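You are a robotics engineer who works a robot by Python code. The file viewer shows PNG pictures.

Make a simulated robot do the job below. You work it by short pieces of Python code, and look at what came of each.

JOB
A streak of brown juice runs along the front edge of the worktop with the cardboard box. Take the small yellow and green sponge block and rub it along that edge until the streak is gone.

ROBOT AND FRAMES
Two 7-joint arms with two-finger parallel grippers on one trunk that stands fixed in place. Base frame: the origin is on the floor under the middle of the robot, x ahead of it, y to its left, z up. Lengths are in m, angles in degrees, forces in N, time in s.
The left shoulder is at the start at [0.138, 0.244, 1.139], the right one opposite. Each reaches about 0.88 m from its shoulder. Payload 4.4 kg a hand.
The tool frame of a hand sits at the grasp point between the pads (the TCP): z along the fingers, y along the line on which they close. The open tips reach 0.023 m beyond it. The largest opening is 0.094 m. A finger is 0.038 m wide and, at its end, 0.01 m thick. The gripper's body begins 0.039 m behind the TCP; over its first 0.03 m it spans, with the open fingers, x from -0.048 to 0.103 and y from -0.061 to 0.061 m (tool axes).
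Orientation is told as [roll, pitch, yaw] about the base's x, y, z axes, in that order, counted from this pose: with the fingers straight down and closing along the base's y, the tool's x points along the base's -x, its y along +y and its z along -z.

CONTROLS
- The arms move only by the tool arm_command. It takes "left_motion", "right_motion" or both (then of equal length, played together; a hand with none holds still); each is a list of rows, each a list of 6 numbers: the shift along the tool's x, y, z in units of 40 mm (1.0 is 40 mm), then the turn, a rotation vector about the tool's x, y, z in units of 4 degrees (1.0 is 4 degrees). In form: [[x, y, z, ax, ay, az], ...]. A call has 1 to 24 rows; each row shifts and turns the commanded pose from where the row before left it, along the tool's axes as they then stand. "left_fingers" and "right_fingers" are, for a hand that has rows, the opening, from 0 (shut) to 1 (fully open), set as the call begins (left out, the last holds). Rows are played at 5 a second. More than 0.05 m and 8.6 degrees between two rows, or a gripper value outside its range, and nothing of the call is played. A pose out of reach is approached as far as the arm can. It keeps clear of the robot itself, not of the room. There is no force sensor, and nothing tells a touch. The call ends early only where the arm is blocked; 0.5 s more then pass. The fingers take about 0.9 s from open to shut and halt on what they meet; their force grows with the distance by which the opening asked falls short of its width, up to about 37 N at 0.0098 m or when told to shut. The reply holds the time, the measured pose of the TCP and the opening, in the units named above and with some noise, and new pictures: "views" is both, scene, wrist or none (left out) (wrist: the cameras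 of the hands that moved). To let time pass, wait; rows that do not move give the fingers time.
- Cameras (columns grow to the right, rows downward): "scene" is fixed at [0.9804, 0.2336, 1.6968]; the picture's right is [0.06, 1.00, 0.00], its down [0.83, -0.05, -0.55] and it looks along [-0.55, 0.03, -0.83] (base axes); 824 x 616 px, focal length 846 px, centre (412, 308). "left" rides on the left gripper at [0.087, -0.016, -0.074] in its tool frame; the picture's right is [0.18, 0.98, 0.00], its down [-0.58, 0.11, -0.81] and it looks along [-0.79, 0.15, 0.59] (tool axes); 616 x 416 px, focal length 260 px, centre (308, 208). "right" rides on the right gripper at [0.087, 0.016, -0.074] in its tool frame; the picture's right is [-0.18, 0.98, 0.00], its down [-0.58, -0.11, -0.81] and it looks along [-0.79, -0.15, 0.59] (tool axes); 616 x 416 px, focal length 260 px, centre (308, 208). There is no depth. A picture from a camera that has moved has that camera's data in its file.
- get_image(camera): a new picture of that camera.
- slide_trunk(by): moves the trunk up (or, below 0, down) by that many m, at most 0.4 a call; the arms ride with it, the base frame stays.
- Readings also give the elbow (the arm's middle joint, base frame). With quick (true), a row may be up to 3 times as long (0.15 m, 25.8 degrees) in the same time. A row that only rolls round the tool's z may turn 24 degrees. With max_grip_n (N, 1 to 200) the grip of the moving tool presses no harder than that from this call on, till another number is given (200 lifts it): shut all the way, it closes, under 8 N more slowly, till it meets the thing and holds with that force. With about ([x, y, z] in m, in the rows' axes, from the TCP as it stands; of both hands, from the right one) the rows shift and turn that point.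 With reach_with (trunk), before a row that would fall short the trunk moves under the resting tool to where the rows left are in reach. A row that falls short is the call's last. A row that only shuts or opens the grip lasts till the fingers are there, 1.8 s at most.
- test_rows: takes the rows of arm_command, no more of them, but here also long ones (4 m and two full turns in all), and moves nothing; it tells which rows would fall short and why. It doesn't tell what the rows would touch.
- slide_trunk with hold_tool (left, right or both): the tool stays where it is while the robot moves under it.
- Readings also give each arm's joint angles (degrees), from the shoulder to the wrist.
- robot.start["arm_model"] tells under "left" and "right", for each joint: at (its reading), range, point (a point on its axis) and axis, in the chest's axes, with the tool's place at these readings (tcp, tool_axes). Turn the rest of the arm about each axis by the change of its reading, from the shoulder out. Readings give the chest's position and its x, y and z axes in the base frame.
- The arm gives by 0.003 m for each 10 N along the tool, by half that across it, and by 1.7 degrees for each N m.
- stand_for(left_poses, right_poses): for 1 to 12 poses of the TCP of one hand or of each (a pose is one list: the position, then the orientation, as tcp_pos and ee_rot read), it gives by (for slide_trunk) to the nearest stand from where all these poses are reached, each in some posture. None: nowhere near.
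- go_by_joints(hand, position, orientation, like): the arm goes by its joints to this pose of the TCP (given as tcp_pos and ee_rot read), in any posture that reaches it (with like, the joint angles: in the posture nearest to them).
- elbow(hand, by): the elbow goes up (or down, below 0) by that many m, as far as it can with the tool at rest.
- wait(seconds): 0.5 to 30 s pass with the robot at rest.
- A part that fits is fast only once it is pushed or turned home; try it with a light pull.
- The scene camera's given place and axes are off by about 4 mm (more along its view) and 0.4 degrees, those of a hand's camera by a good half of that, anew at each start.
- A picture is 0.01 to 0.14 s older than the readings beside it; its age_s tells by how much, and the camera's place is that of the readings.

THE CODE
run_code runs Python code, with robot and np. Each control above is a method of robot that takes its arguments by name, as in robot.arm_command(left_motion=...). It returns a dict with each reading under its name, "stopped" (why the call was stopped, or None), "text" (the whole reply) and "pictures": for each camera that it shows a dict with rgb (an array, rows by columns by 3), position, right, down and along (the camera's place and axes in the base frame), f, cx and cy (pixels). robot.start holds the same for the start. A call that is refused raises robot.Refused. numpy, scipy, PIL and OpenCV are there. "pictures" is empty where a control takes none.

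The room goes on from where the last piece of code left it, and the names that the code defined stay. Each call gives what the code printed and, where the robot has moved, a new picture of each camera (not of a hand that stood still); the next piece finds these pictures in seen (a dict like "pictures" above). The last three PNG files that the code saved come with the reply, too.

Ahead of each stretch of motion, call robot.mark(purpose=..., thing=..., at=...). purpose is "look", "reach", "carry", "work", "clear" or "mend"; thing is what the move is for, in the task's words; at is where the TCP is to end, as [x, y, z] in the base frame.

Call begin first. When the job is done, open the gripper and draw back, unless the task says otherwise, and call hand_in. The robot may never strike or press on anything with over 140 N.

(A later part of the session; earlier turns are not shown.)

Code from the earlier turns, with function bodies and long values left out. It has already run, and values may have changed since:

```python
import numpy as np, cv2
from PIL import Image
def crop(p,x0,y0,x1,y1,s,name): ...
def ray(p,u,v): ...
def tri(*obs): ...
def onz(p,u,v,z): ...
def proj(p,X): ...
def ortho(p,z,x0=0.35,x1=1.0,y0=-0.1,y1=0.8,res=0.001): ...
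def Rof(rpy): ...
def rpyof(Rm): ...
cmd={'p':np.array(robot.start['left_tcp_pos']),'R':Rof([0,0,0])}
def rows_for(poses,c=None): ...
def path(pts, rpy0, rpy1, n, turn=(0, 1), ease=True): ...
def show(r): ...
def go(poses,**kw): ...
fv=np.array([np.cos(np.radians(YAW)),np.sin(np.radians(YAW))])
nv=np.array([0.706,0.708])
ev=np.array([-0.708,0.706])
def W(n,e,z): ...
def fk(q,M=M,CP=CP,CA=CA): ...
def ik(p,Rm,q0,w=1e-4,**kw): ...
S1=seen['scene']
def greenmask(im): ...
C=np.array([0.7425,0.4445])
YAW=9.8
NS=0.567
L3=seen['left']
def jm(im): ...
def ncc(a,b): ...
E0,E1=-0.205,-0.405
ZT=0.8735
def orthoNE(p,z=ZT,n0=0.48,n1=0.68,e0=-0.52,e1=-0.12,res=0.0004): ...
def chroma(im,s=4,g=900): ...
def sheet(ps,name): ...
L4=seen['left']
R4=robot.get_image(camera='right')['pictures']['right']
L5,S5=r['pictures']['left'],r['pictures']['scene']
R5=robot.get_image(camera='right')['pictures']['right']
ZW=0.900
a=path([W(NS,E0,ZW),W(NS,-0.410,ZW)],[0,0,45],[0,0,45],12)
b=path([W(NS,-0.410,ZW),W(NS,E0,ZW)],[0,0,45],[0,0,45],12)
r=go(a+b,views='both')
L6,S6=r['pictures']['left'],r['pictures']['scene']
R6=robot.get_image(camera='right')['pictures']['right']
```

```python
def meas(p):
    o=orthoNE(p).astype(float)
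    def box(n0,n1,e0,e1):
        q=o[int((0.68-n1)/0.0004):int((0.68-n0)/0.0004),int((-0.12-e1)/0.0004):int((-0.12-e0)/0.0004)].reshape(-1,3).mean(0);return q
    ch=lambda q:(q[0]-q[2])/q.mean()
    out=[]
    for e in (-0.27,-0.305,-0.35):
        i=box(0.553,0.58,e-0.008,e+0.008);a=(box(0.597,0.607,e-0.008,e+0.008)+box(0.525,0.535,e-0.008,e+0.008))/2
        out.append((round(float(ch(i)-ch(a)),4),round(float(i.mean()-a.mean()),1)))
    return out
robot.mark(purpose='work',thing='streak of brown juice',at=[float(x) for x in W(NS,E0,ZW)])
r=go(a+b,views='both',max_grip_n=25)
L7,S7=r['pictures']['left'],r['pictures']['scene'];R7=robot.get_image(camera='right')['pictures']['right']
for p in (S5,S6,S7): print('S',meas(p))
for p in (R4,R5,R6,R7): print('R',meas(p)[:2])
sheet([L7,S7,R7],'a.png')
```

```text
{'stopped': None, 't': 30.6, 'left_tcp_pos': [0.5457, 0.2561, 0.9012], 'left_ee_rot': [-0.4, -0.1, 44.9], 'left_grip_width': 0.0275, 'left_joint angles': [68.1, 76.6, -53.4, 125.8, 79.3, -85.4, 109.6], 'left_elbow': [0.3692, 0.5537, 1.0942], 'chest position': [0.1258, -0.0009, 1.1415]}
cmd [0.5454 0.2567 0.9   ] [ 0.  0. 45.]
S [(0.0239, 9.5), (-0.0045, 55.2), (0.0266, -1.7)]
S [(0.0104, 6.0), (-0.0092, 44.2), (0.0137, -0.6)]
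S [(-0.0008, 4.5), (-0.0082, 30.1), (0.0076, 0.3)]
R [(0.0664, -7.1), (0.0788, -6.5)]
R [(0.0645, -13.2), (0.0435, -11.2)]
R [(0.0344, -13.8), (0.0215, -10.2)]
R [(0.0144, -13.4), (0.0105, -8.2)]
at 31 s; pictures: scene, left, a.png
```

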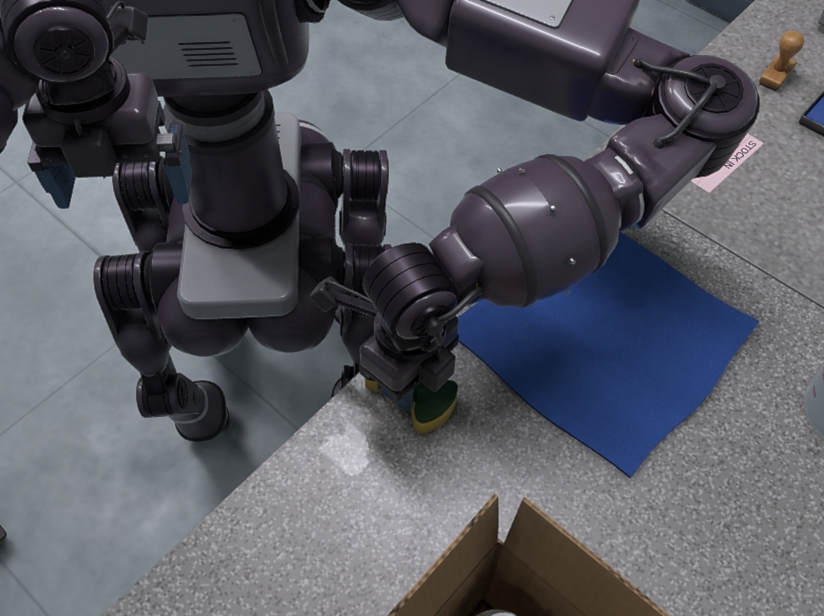

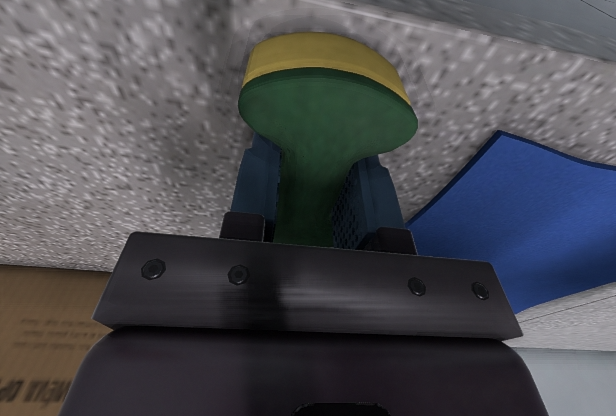

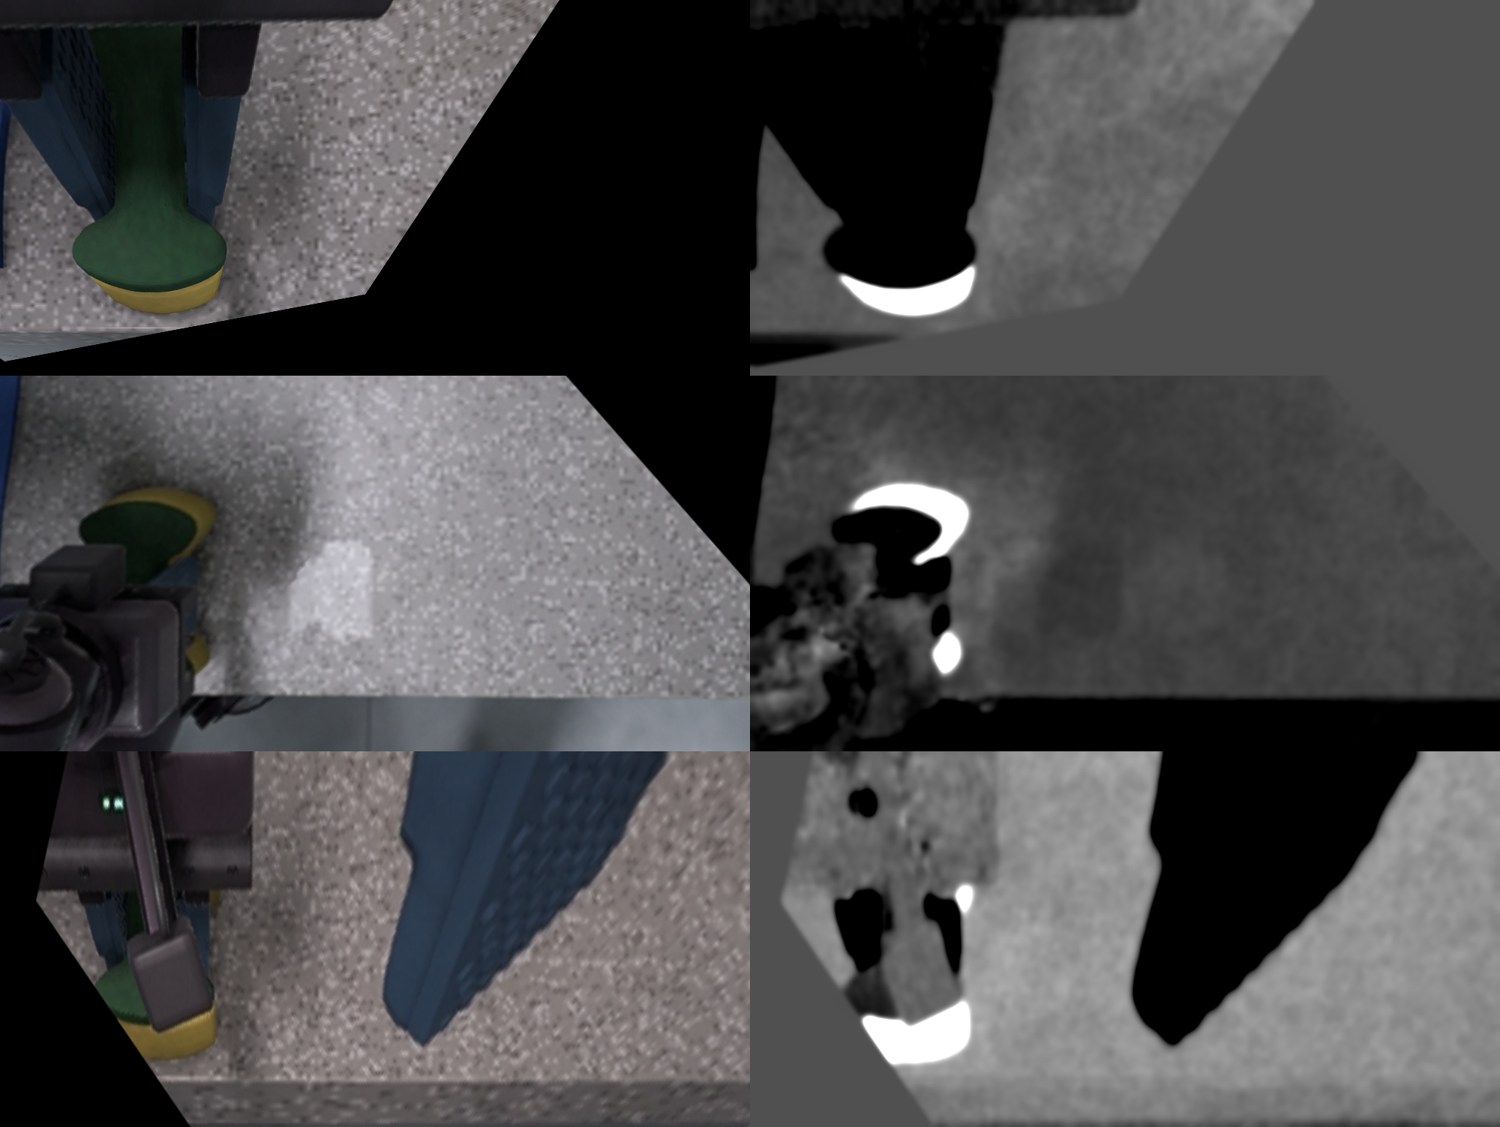

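```python
robot.mark(purpose='work',thing='streak of brown juice',at=[float(x) for x in W(NS,E0,ZW)])
r=go(a+b,views='scene');S8=r['pictures']['scene']
r=go(a+b,views='both')
L9,S9=r['pictures']['left'],r['pictures']['scene'];R9=robot.get_image(camera='right')['pictures']['right']
for p in (S7,S8,S9): print('S',meas(p))
for p in (R7,R9): print('R',meas(p)[:2])
sheet([L9,S9,R9],'a.png')
```

```text
{'stopped': None, 't': 35.8, 'left_tcp_pos': [0.5459, 0.2559, 0.9013], 'left_ee_rot': [-0.5, -0.1, 44.9], 'left_grip_width': 0.0275, 'left_joint angles': [67.6, 76.3, -52.7, 125.7, 79.1, -85.8, 109.5], 'left_elbow': [0.3691, 0.5558, 1.0936], 'chest position': [0.1255, -0.0008, 1.1416]}
cmd [0.5454 0.2567 0.9   ] [ 0.  0. 45.]
{'stopped': None, 't': 40.9, 'left_tcp_pos': [0.5465, 0.2568, 0.9025], 'left_ee_rot': [-0.4, -0.1, 44.9], 'left_grip_width': 0.0275, 'left_joint angles': [67.2, 76.2, -52.1, 125.7, 79.1, -86.2, 109.3], 'left_elbow': [0.3704, 0.5556, 1.0904], 'chest position': [0.1257, -0.0008, 1.1415]}
cmd [0.5454 0.2567 0.9   ] [ 0.  0. 45.]
S [(-0.0008, 4.5), (-0.0082, 30.1), (0.0076, 0.3)]
S [(-0.0056, 3.3), (-0.006, 18.2), (0.0018, 0.5)]
S [(-0.0083, 4.2), (-0.0055, 9.0), (-0.0005, 0.9)]
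R [(0.0144, -13.4), (0.0105, -8.2)]
R [(0.0, -10.4), (0.0029, -6.0)]
at 41 s; pictures: scene, a.png
```

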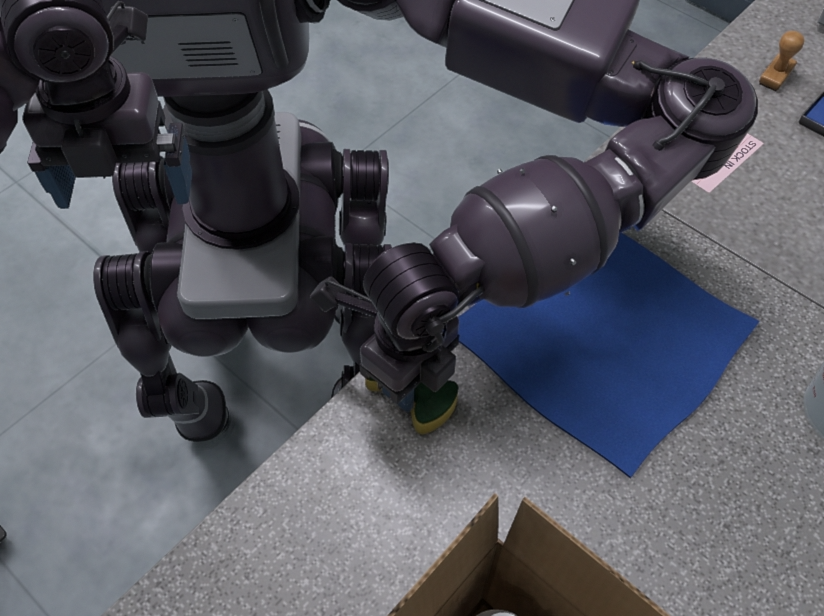

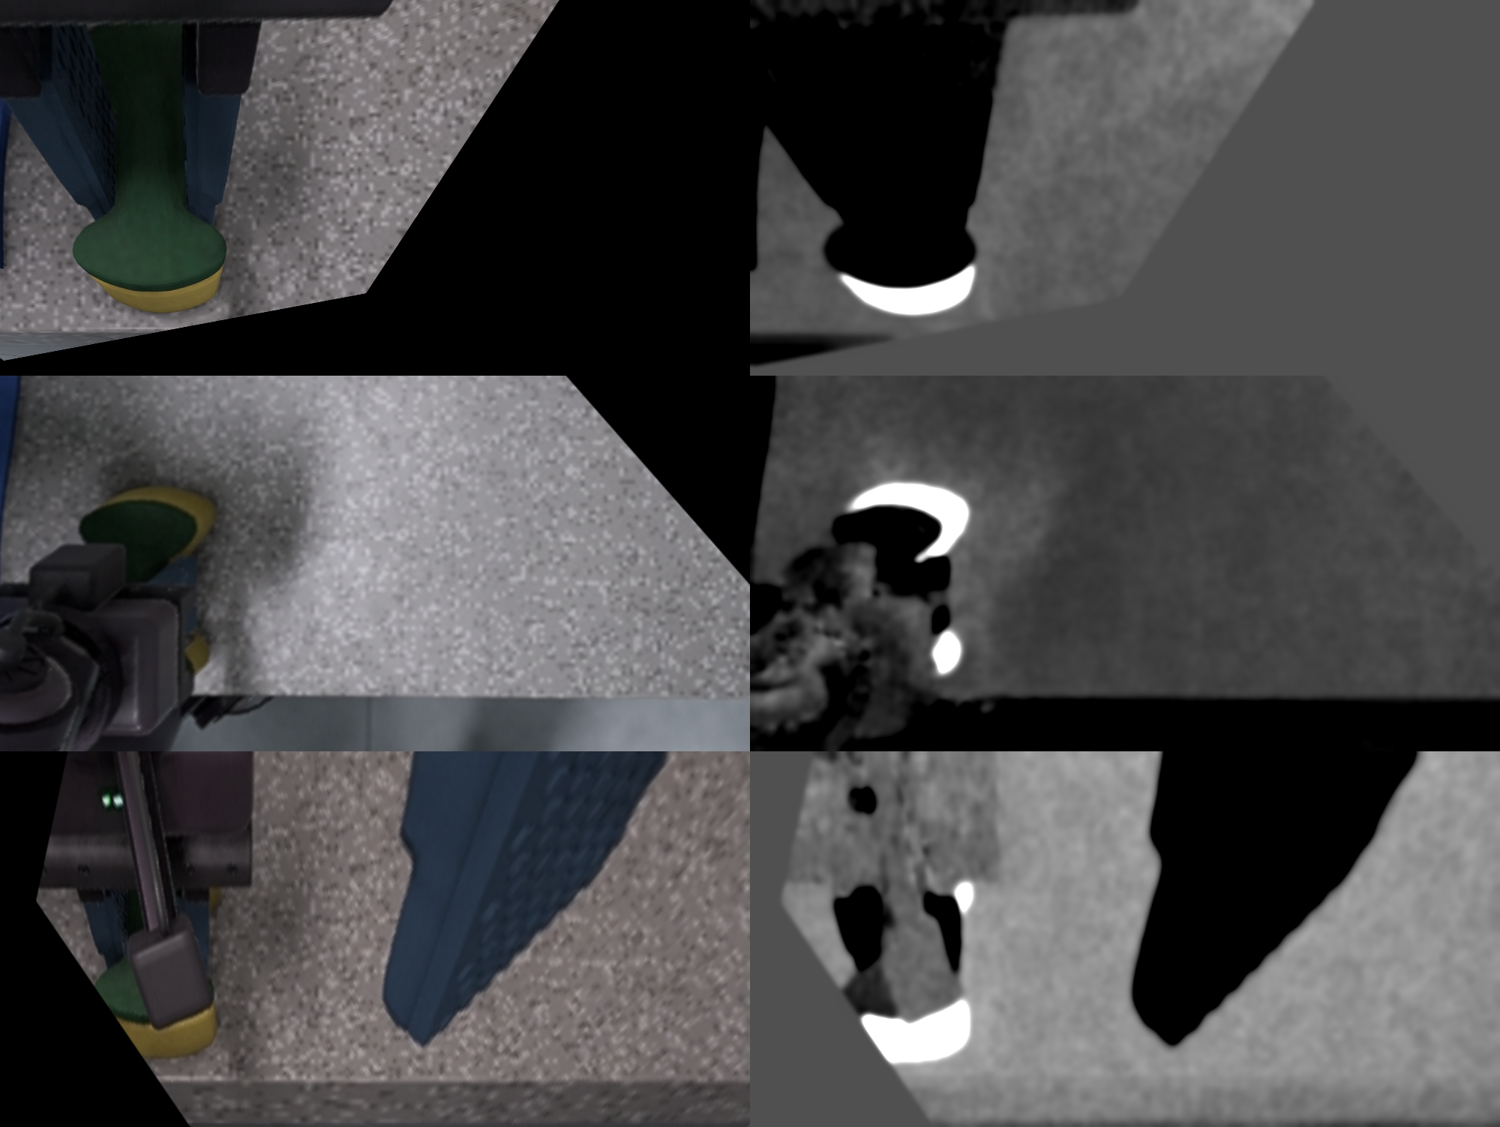

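```python
robot.mark(purpose='work',thing='streak of brown juice',at=[float(x) for x in W(NS,E0,ZW)])
r=go(a+b,views='both')
L10,S10=r['pictures']['left'],r['pictures']['scene'];R10=robot.get_image(camera='right')['pictures']['right']
for p in (S9,S10): print('S',meas(p))
for p in (R9,R10): print('R',meas(p)[:2])
sheet([L10,S10,R10],'a.png')
```

```text
{'stopped': None, 't': 46.2, 'left_tcp_pos': [0.546, 0.2569, 0.9025], 'left_ee_rot': [-0.4, -0.1, 44.9], 'left_grip_width': 0.0275, 'left_joint angles': [67.4, 76.3, -52.7, 125.7, 79.1, -85.8, 109.4], 'left_elbow': [0.3707, 0.5534, 1.0962], 'chest position': [0.1251, -0.0009, 1.1422]}
cmd [0.5454 0.2567 0.9   ] [ 0.  0. 45.]
S [(-0.0083, 4.2), (-0.0055, 9.0), (-0.0005, 0.9)]
S [(-0.0092, 3.6), (-0.0076, 8.8), (0.0016, 0.9)]
R [(0.0, -10.4), (0.0029, -6.0)]
R [(0.0018, -10.8), (0.001, -5.9)]
at 46 s; pictures: scene, a.png
```

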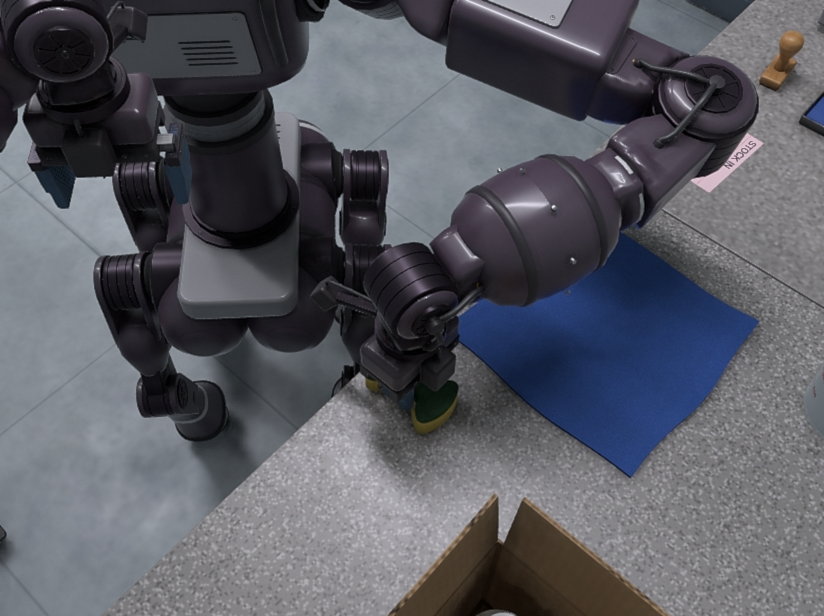

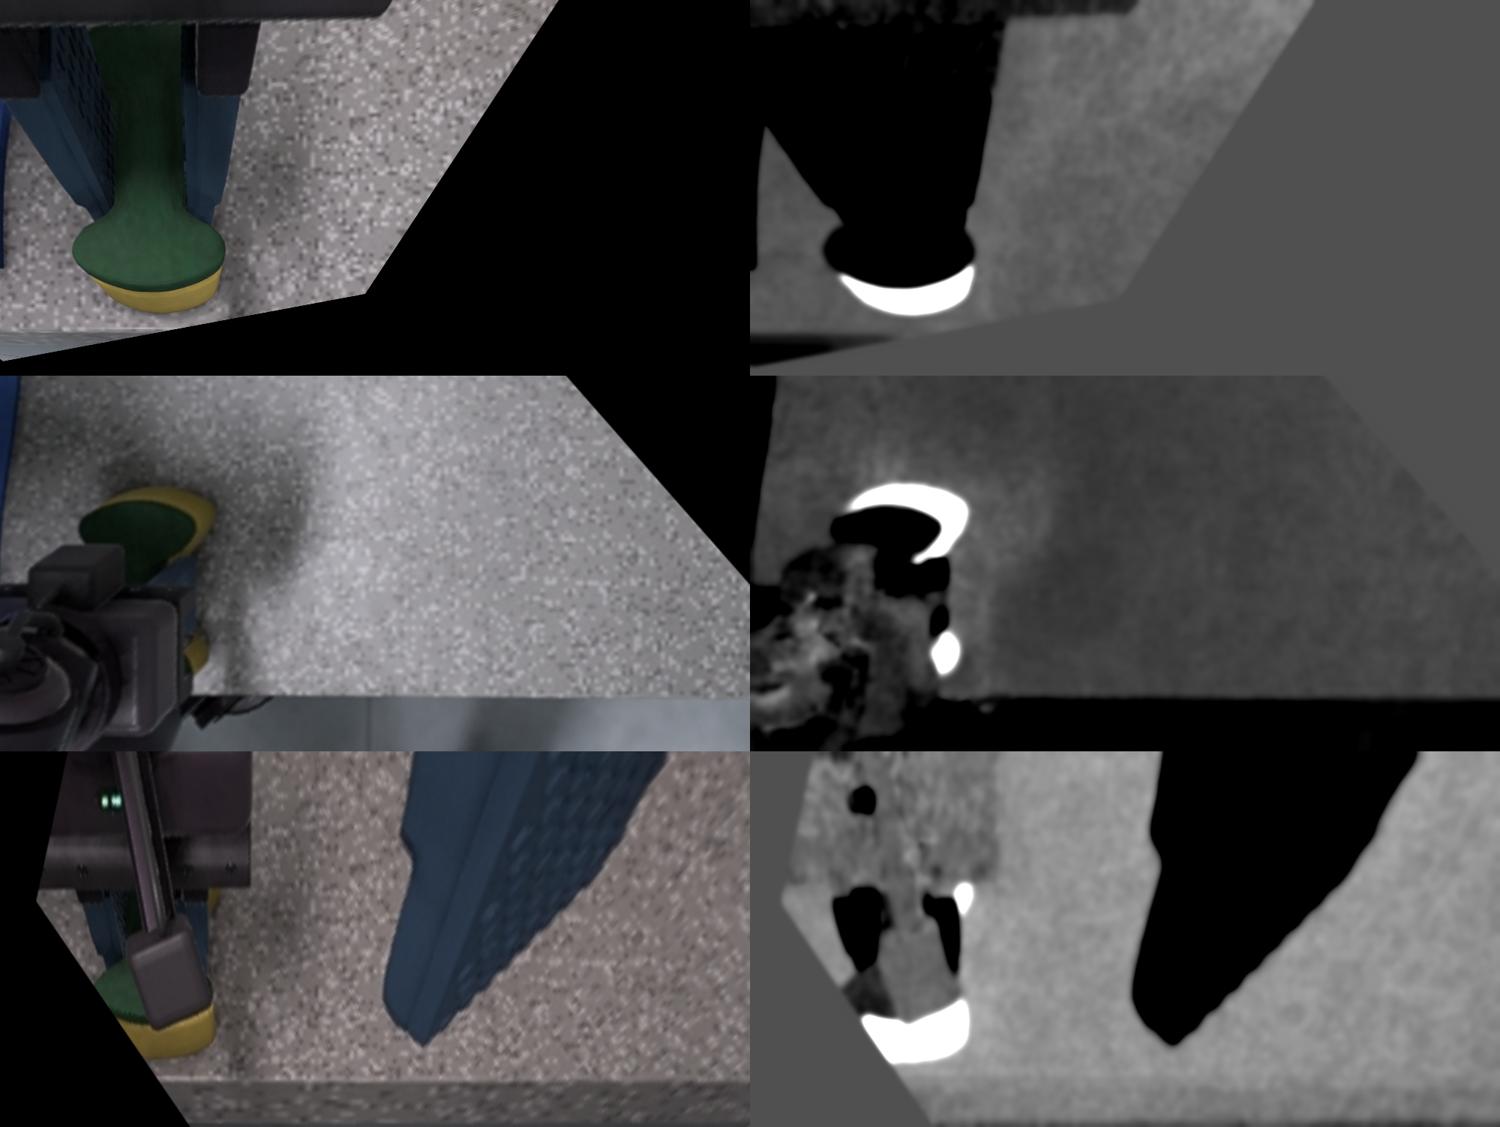

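```python
G2=np.r_[C,0.9035]
robot.mark(purpose='carry',thing='yellow and green sponge block',at=[float(x) for x in G2])
B=path([cmd['p'],W(NS+0.005,-0.200,0.975),np.r_[C-0.015*nv+0.008*ev,0.98],G2],[0,0,45],[0,0,YAW],15,turn=(0.1,0.85))
t=robot.test_rows(left_motion=rows_for(B))['text'];print(t)
if 'every row' in t: r=go(B)
```

```text
every row is in reach
{'stopped': None, 't': 49.5, 'left_tcp_pos': [0.7421, 0.4436, 0.9049], 'left_ee_rot': [0.1, -0.1, 9.7], 'left_grip_width': 0.0269, 'left_joint angles': [75.1, 71.0, -52.6, 74.1, 83.7, -86.0, 29.0], 'left_elbow': [0.4067, 0.529, 1.0927], 'chest position': [0.1251, -0.0009, 1.1418]}
cmd [0.7425 0.4445 0.9035] [0.  0.  9.8]
at 50 s; pictures: scene, left
```

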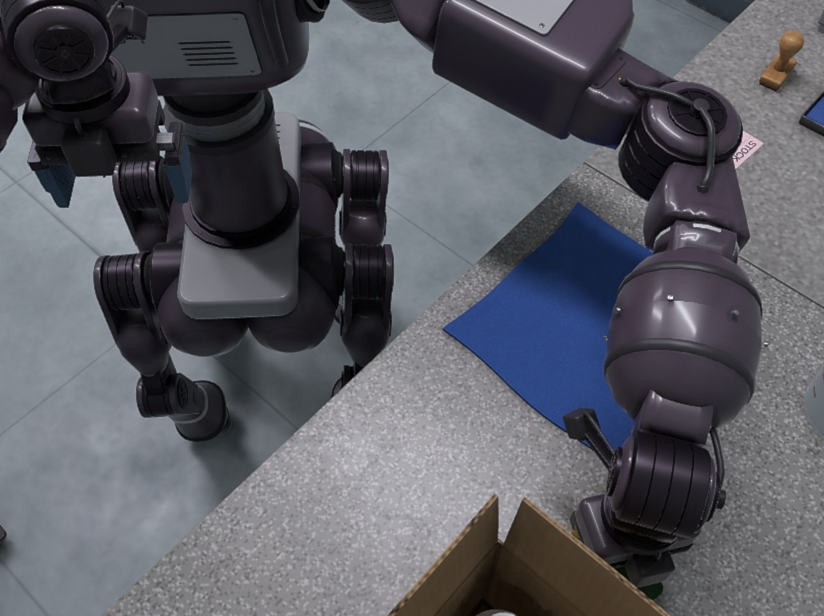

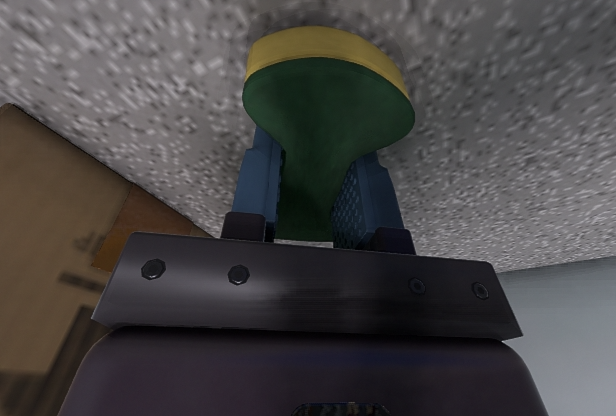

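```python
Ss=[robot.get_image(camera='scene')['pictures']['scene'] for _ in range(4)]
Sa=dict(Ss[0]);Sa['rgb']=np.mean([s['rgb'] for s in Ss],0).astype('u1')
Ra=robot.get_image(camera='right')['pictures']['right']
sheet([S1,Sa,Ra],'a.png');print(meas(Sa),meas(Ra)[:2])
```

```text
[(-0.0025, 0.4), (-0.0044, 8.1), (0.0014, 0.9)] [(-0.001, -3.7), (-0.0011, -5.2)]
at 50 s; pictures: a.png
```

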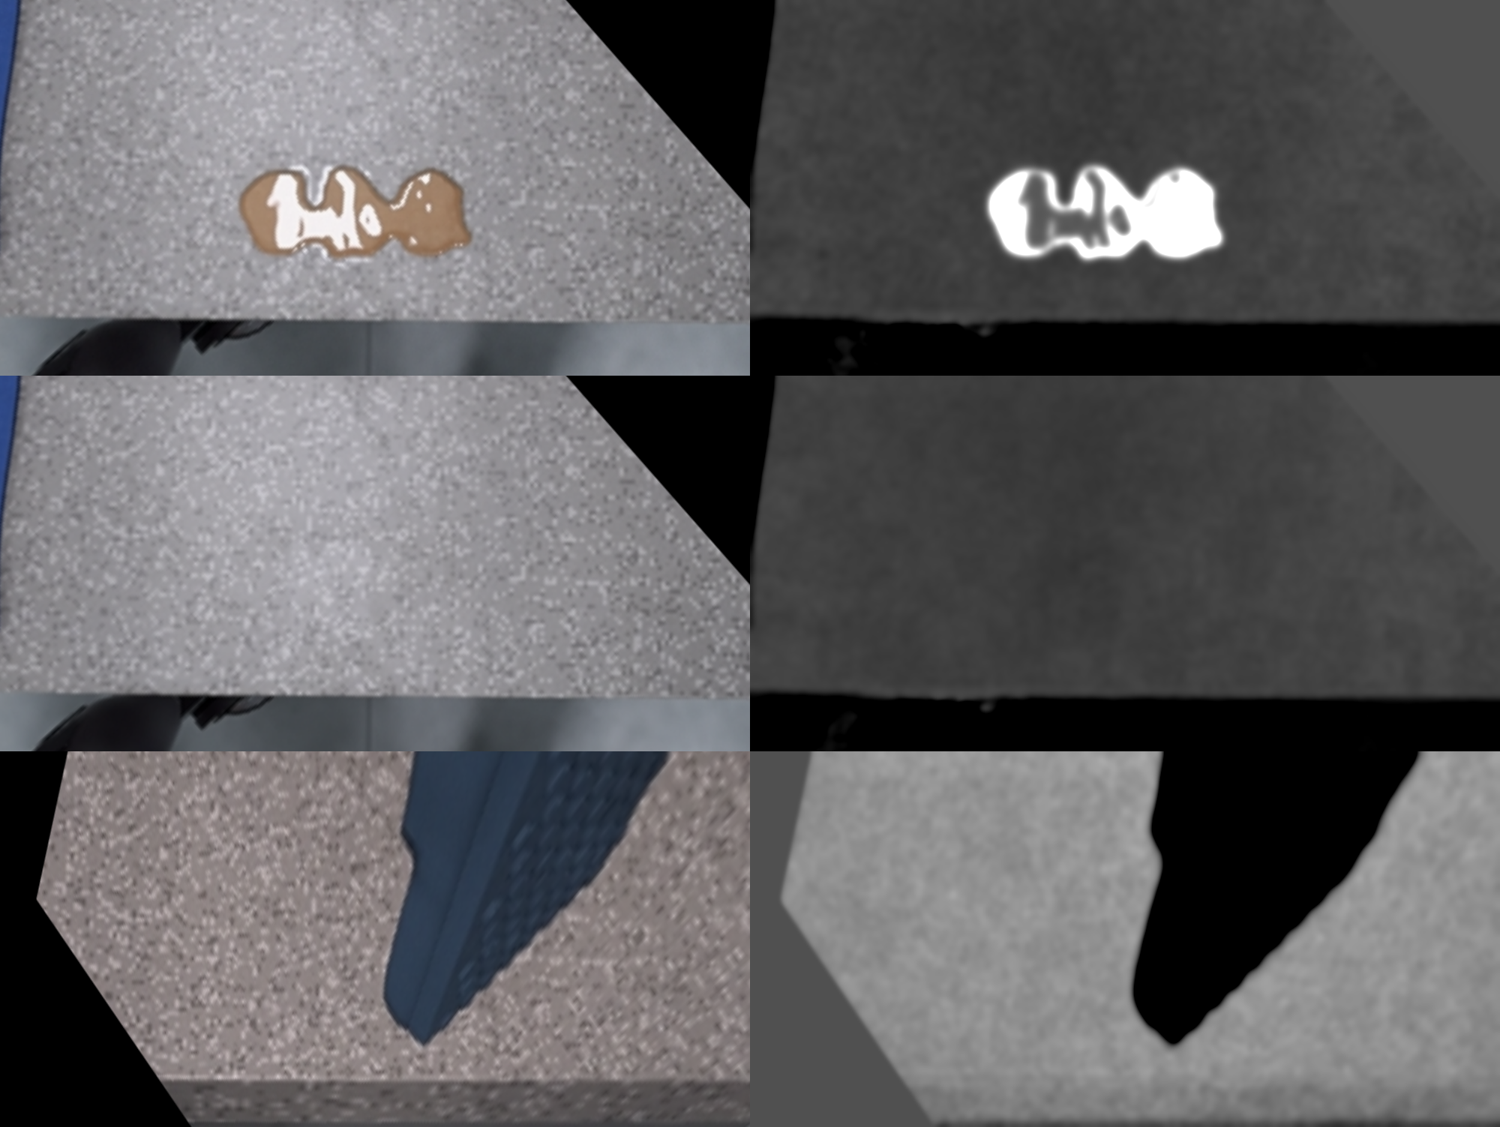

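```python
END=np.array([0.60,0.43,1.05])
robot.mark(purpose='clear',thing='yellow and green sponge block',at=[float(x) for x in END])
U=path([G2,np.r_[C-0.005*fv,1.0],END],[0,0,YAW],[0,0,YAW],10)
t=robot.test_rows(left_motion=rows_for(U))['text'];print(t)
r=go([(G2,Rof([0,0,YAW]))],left_fingers=1.0)
if r['left_grip_width']>0.085 and 'every row' in t: r=go(U)
```

```text
every row is in reach
{'stopped': None, 't': 50.5, 'left_tcp_pos': [0.7414, 0.4439, 0.9028], 'left_ee_rot': [0.2, -0.1, 9.7], 'left_grip_width': 0.0942, 'left_joint angles': [74.9, 70.9, -52.6, 74.2, 83.6, -85.8, 29.0], 'left_elbow': [0.4078, 0.5259, 1.0956], 'chest position': [0.1259, -0.0006, 1.1414]}
cmd [0.7425 0.4445 0.9035] [0.  0.  9.8]
{'stopped': None, 't': 53.0, 'left_tcp_pos': [0.6001, 0.43, 1.05], 'left_ee_rot': [0.1, -0.1, 9.7], 'left_grip_width': 0.0942, 'left_joint angles': [71.9, 96.8, -43.6, 107.9, 99.7, -91.0, 42.5], 'left_elbow': [0.2911, 0.5897, 1.2031], 'chest position': [0.1244, 0.0004, 1.1409]}
cmd [0.6  0.43 1.05] [0.  0.  9.8]
at 53 s; pictures: scene, left
```

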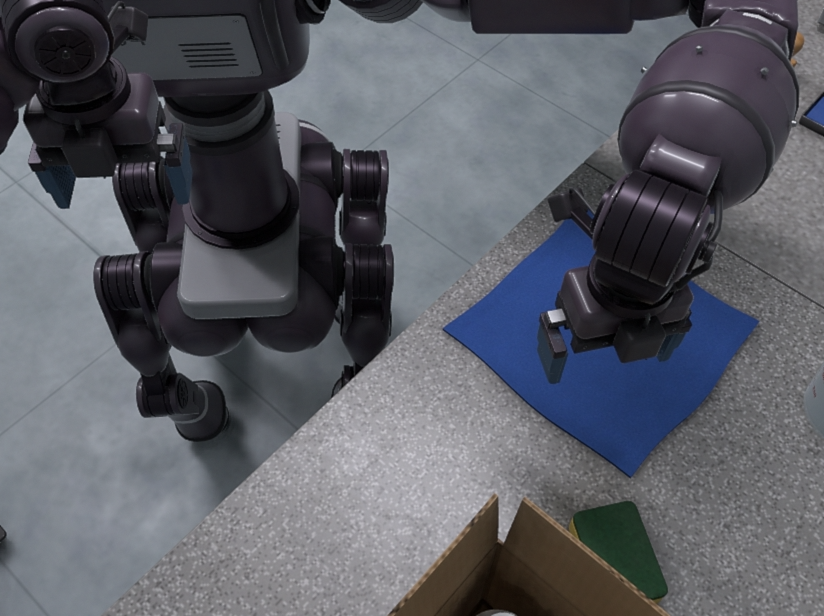

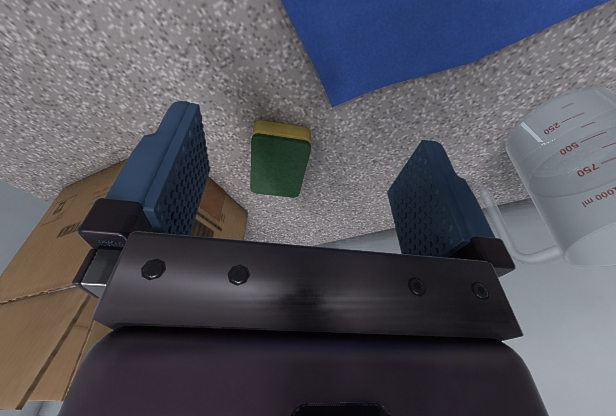

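Request:
hand_in()

```text
Handed in.
```

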